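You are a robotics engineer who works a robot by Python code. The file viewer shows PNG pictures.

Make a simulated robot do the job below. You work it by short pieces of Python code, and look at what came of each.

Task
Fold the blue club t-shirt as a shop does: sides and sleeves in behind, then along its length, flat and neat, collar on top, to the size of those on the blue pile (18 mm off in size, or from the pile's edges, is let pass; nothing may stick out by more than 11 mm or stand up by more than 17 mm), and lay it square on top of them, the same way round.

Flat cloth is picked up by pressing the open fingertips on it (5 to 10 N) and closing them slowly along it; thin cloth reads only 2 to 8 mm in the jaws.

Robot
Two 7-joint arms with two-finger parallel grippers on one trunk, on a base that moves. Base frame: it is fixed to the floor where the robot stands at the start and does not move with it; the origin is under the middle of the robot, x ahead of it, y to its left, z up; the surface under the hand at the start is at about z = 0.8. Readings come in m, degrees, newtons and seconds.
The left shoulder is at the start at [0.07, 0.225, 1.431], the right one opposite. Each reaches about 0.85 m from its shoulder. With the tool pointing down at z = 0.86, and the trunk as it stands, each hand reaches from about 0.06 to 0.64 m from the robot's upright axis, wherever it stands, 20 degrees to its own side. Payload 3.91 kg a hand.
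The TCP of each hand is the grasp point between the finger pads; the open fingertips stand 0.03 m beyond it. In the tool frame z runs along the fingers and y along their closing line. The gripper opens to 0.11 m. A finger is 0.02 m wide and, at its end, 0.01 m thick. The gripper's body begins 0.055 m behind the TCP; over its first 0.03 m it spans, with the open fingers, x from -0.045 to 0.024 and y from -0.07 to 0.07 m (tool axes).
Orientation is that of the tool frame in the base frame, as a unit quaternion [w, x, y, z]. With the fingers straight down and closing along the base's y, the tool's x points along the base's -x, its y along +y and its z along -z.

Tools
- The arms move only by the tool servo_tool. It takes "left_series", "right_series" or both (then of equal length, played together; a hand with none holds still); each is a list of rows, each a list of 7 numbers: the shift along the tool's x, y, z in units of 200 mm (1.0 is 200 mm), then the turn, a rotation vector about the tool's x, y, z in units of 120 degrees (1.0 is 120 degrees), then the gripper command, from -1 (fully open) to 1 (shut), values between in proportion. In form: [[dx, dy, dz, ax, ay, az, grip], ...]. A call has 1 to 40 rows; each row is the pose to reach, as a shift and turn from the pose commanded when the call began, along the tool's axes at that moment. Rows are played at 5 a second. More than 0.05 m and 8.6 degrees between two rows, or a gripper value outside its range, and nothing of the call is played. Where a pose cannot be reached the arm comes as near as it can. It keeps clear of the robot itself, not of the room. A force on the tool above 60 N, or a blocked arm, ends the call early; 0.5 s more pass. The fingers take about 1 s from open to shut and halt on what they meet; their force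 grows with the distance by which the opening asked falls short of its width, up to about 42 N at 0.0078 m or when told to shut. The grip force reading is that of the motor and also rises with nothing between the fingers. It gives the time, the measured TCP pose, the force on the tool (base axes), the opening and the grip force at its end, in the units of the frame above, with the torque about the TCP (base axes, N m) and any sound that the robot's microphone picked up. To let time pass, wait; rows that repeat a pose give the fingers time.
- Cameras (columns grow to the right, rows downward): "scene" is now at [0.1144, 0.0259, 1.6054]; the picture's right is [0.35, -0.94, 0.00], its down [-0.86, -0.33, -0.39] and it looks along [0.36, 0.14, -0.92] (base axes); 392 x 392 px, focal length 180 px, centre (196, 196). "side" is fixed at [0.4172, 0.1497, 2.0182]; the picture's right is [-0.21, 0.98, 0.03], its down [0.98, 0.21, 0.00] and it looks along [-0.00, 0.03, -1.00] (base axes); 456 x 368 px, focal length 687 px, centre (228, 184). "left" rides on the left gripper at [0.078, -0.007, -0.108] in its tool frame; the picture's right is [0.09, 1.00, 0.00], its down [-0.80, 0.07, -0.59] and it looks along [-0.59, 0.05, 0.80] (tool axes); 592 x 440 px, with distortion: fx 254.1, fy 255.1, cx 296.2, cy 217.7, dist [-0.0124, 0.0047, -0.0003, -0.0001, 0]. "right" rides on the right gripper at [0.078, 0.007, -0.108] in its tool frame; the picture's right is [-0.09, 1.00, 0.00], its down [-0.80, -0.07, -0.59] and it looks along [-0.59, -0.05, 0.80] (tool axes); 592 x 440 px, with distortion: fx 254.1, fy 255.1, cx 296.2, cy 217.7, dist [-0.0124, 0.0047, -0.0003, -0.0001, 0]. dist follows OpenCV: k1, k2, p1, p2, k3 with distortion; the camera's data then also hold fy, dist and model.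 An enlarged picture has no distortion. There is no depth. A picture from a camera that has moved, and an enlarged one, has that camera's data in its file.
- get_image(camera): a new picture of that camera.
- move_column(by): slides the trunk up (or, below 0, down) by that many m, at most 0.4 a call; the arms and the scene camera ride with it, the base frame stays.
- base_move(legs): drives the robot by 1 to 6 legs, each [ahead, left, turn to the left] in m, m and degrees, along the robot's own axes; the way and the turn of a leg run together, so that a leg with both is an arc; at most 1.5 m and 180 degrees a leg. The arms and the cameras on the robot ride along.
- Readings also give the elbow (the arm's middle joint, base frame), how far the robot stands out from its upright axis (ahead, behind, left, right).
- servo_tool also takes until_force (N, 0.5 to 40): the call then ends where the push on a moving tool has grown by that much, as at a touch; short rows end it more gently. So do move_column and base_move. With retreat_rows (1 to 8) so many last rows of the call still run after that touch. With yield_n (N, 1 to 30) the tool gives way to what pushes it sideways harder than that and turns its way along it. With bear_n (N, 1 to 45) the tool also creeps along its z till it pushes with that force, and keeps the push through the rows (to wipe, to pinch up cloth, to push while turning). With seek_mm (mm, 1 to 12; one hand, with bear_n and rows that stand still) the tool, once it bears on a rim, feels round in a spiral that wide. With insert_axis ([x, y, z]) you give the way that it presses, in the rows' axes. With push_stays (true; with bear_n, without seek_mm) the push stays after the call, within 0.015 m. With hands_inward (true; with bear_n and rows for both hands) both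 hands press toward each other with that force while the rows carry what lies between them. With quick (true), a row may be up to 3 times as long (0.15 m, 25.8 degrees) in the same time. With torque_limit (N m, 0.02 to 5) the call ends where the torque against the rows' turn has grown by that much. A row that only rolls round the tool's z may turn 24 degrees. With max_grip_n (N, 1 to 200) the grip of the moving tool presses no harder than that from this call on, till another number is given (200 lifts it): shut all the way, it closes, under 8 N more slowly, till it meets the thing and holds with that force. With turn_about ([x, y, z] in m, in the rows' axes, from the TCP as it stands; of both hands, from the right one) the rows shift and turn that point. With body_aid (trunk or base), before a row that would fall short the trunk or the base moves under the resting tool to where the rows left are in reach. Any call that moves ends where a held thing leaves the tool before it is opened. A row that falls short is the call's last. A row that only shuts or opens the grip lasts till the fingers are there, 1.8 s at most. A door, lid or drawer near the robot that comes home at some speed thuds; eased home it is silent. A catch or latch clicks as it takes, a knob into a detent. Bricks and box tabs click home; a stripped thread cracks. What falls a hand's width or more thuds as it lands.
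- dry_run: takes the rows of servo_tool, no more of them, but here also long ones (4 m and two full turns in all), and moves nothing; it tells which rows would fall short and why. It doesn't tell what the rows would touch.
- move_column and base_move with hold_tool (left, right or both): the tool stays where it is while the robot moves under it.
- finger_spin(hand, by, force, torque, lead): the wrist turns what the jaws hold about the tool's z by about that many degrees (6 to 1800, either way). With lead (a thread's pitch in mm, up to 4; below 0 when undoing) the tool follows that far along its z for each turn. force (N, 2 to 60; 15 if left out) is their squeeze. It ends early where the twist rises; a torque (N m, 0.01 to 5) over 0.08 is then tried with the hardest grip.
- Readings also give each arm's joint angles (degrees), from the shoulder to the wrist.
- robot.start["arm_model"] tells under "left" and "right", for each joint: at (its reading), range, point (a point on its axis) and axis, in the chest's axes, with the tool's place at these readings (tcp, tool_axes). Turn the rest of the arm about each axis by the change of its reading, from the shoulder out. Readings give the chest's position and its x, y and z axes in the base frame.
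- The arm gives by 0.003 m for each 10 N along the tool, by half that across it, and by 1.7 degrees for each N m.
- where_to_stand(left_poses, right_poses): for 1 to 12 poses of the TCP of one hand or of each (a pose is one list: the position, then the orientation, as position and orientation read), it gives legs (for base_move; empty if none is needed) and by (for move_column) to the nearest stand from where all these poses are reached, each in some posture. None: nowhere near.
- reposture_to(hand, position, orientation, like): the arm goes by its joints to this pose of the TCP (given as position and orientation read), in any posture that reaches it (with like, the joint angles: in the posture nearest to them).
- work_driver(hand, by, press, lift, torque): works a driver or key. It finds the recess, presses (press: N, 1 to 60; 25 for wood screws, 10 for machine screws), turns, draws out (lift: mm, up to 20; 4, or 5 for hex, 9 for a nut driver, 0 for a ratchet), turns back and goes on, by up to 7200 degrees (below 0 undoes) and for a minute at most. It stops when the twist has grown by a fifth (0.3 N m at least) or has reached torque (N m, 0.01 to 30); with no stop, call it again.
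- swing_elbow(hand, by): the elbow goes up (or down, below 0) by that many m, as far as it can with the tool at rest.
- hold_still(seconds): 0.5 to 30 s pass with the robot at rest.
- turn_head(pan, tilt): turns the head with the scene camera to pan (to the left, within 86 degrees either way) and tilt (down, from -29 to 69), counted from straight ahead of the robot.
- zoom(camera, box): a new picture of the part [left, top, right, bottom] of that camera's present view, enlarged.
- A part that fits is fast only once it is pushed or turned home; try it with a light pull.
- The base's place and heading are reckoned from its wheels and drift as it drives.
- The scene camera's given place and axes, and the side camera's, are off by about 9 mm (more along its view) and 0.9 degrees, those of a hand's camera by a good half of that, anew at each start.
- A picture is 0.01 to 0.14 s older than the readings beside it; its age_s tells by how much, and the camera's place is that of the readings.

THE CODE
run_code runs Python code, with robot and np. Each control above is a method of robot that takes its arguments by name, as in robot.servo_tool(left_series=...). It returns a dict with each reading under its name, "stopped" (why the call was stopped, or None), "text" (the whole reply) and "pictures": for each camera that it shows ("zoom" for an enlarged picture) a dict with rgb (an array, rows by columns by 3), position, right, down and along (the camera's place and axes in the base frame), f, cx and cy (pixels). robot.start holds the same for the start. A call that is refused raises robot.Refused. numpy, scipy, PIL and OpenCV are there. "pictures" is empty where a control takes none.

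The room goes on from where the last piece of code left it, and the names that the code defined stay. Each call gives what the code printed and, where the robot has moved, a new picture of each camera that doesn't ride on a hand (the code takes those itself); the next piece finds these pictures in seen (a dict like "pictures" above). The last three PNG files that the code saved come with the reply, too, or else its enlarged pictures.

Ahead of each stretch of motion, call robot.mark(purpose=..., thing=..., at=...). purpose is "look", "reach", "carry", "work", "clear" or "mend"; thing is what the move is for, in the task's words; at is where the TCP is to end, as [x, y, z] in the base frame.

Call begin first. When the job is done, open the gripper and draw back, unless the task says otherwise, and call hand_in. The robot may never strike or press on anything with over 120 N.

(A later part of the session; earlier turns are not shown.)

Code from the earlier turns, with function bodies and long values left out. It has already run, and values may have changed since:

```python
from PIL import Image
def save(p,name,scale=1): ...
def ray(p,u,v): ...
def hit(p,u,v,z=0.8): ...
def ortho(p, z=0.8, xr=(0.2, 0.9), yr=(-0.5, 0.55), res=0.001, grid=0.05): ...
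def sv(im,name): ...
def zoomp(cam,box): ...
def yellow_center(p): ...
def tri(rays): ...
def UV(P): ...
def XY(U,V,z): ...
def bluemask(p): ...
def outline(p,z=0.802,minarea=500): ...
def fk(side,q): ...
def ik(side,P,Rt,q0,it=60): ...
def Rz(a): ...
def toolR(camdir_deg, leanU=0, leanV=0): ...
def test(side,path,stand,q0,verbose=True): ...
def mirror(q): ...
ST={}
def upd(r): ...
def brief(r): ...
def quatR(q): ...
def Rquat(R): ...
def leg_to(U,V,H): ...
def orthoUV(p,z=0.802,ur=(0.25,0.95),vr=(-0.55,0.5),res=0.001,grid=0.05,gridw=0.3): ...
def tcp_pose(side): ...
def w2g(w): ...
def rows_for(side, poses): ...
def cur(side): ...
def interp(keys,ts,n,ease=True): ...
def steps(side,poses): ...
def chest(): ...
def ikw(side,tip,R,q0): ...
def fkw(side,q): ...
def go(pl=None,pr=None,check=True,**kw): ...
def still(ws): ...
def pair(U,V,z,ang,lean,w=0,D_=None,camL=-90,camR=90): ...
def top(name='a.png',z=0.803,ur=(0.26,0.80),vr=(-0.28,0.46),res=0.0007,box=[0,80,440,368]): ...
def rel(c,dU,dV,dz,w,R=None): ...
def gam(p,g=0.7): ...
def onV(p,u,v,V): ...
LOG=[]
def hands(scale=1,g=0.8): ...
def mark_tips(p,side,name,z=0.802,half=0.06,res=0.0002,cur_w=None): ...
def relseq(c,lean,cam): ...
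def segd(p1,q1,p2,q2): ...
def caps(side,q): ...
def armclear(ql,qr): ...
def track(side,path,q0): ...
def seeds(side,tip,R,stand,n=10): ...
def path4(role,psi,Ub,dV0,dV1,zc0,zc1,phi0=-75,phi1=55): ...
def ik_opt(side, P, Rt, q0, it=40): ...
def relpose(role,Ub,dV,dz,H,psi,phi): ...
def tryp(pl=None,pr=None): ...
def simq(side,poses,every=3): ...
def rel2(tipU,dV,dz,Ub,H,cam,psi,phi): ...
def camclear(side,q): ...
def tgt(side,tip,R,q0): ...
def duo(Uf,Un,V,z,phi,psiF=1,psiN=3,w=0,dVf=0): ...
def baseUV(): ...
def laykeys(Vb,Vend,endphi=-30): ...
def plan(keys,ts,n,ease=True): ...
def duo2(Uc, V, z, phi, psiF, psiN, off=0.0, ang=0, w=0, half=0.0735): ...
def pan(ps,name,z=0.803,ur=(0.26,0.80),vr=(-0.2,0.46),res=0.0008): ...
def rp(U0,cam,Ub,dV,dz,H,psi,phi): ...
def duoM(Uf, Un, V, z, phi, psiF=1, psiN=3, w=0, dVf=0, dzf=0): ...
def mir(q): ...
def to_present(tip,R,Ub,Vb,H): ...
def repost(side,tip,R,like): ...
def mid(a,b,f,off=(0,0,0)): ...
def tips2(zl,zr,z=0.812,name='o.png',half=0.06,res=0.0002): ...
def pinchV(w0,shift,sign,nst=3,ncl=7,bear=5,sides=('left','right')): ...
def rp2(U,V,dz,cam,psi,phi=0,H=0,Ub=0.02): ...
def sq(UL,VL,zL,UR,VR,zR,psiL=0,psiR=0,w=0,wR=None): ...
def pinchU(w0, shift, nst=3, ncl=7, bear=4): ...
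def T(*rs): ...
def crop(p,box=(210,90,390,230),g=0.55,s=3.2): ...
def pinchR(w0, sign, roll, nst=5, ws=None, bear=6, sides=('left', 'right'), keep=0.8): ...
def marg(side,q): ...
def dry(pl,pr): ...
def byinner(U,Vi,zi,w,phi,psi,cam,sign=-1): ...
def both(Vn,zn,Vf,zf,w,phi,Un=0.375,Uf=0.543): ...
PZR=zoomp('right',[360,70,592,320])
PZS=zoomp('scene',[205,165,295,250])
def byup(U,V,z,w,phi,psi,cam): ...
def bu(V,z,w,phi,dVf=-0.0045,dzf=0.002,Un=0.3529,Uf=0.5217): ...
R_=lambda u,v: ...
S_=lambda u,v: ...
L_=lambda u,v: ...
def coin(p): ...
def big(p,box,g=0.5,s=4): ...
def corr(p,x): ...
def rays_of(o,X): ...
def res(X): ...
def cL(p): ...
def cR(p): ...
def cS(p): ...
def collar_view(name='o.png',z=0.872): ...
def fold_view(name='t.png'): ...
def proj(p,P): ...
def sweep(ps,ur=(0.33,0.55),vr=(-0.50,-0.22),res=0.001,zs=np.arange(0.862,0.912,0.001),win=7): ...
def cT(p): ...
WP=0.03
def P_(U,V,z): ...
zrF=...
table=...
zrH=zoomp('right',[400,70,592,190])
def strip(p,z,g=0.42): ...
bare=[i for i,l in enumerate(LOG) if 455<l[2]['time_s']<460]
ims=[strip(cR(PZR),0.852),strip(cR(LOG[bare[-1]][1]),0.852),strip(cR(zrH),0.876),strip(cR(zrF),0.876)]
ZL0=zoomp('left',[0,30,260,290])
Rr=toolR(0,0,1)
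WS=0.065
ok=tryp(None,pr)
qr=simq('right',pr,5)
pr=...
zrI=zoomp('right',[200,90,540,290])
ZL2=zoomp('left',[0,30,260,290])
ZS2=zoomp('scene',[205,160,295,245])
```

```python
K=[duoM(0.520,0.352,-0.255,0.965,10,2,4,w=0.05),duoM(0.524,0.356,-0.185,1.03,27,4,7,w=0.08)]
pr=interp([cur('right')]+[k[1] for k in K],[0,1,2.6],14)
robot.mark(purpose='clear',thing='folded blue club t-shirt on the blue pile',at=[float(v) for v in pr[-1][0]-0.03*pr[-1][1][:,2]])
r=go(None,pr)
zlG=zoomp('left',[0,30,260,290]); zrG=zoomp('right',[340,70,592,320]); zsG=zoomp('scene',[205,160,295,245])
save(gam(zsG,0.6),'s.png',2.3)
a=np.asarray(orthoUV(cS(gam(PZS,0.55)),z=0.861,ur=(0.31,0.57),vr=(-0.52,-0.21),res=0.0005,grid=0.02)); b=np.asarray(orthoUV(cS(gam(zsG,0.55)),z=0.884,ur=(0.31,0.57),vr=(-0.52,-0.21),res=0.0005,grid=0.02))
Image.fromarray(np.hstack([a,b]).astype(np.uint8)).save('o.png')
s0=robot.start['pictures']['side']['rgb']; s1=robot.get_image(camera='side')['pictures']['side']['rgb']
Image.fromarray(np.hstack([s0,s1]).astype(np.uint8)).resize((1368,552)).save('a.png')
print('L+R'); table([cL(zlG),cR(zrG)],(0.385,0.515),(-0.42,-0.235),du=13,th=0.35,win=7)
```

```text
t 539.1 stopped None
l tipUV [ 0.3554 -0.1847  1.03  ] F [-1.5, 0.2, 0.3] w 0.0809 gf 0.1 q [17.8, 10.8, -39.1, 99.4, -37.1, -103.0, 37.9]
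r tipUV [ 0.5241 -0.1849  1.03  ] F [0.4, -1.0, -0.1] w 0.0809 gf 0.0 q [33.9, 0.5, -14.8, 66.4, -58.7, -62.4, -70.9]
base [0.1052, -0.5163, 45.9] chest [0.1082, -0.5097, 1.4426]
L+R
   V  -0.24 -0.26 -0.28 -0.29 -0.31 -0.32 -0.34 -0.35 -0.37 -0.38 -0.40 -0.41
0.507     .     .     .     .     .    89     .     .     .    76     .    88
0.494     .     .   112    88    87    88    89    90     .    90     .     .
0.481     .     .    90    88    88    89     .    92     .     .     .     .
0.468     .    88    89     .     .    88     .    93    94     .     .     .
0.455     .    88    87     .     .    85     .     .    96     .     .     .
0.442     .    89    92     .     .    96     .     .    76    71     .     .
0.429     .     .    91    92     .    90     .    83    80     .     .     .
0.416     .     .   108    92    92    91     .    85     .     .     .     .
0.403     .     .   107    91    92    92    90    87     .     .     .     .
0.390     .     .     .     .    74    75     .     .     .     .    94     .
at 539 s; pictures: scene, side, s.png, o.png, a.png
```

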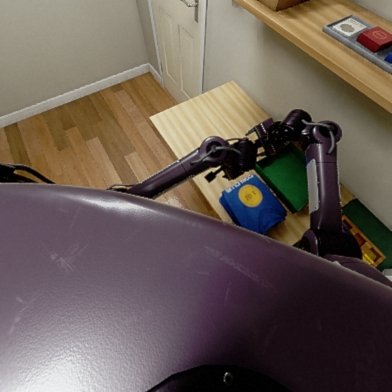

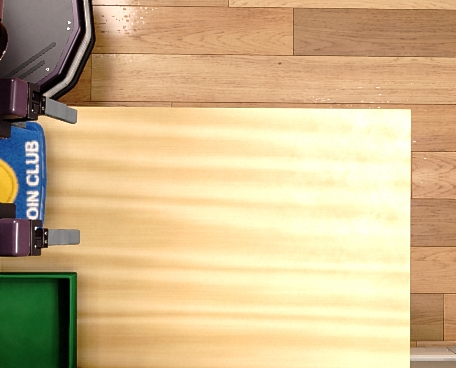

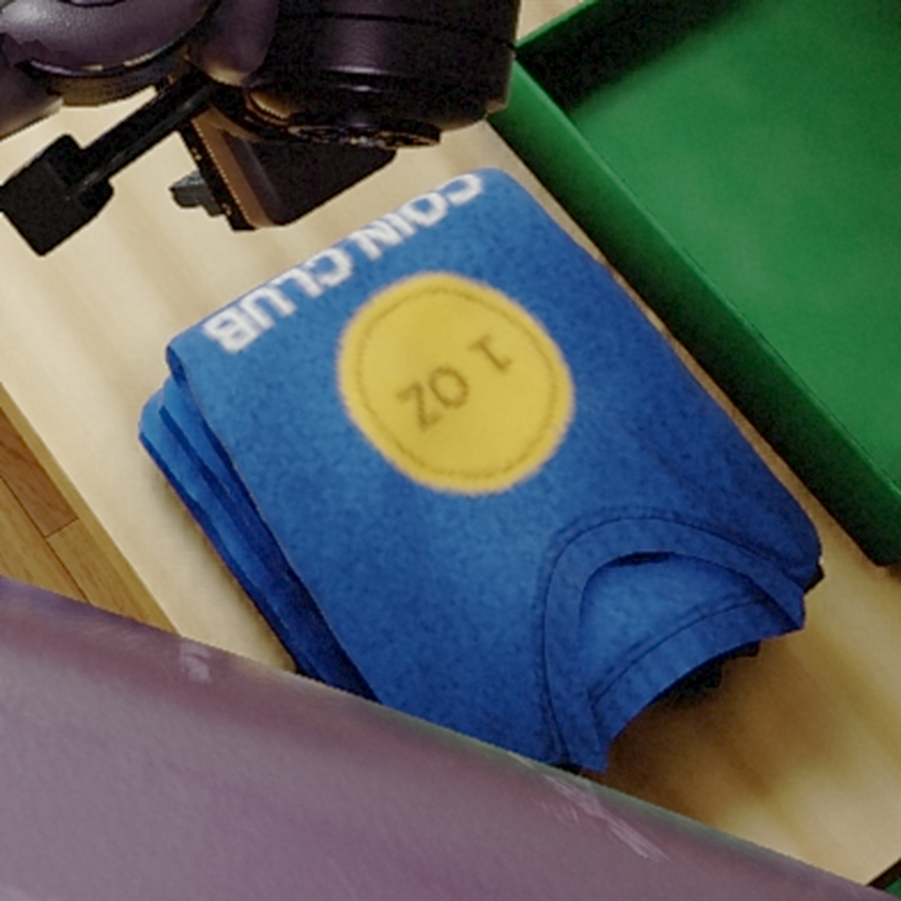

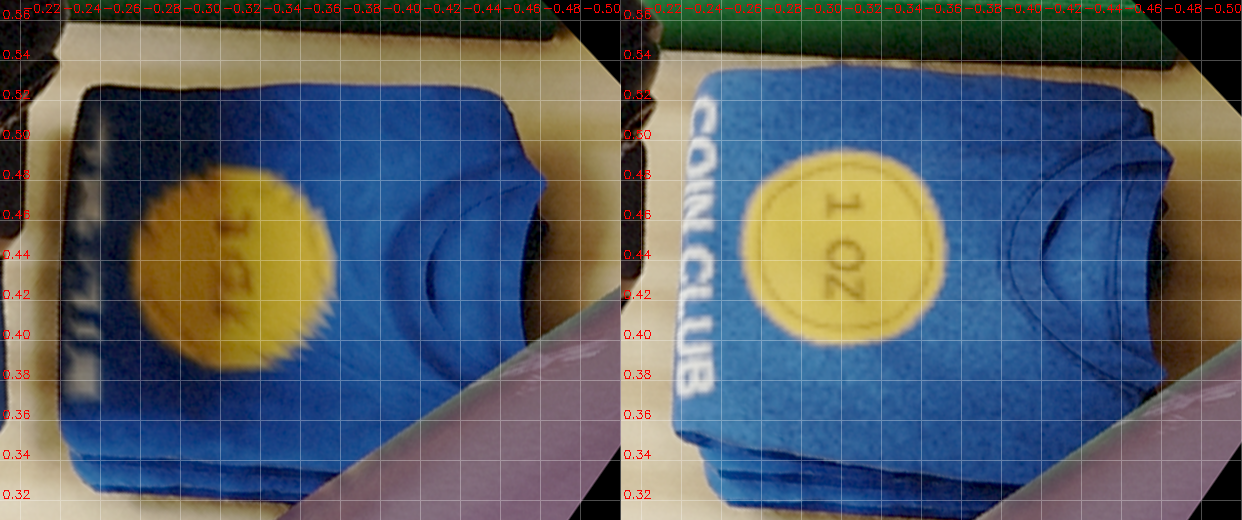

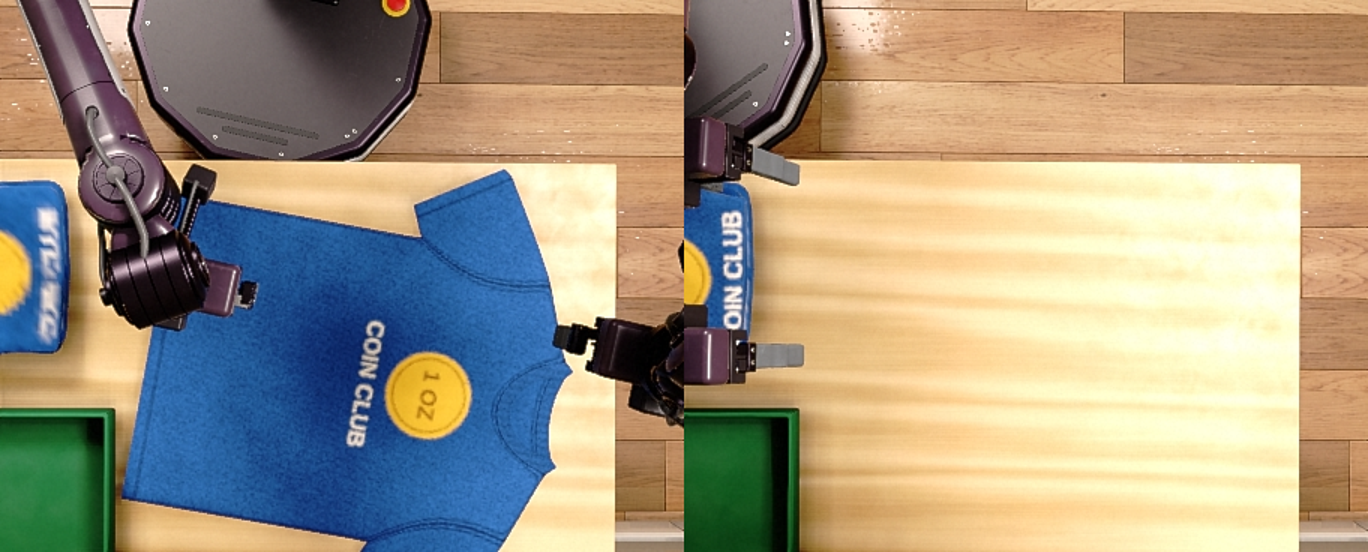

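Request:
hand_in()

```text
Handed in.
```

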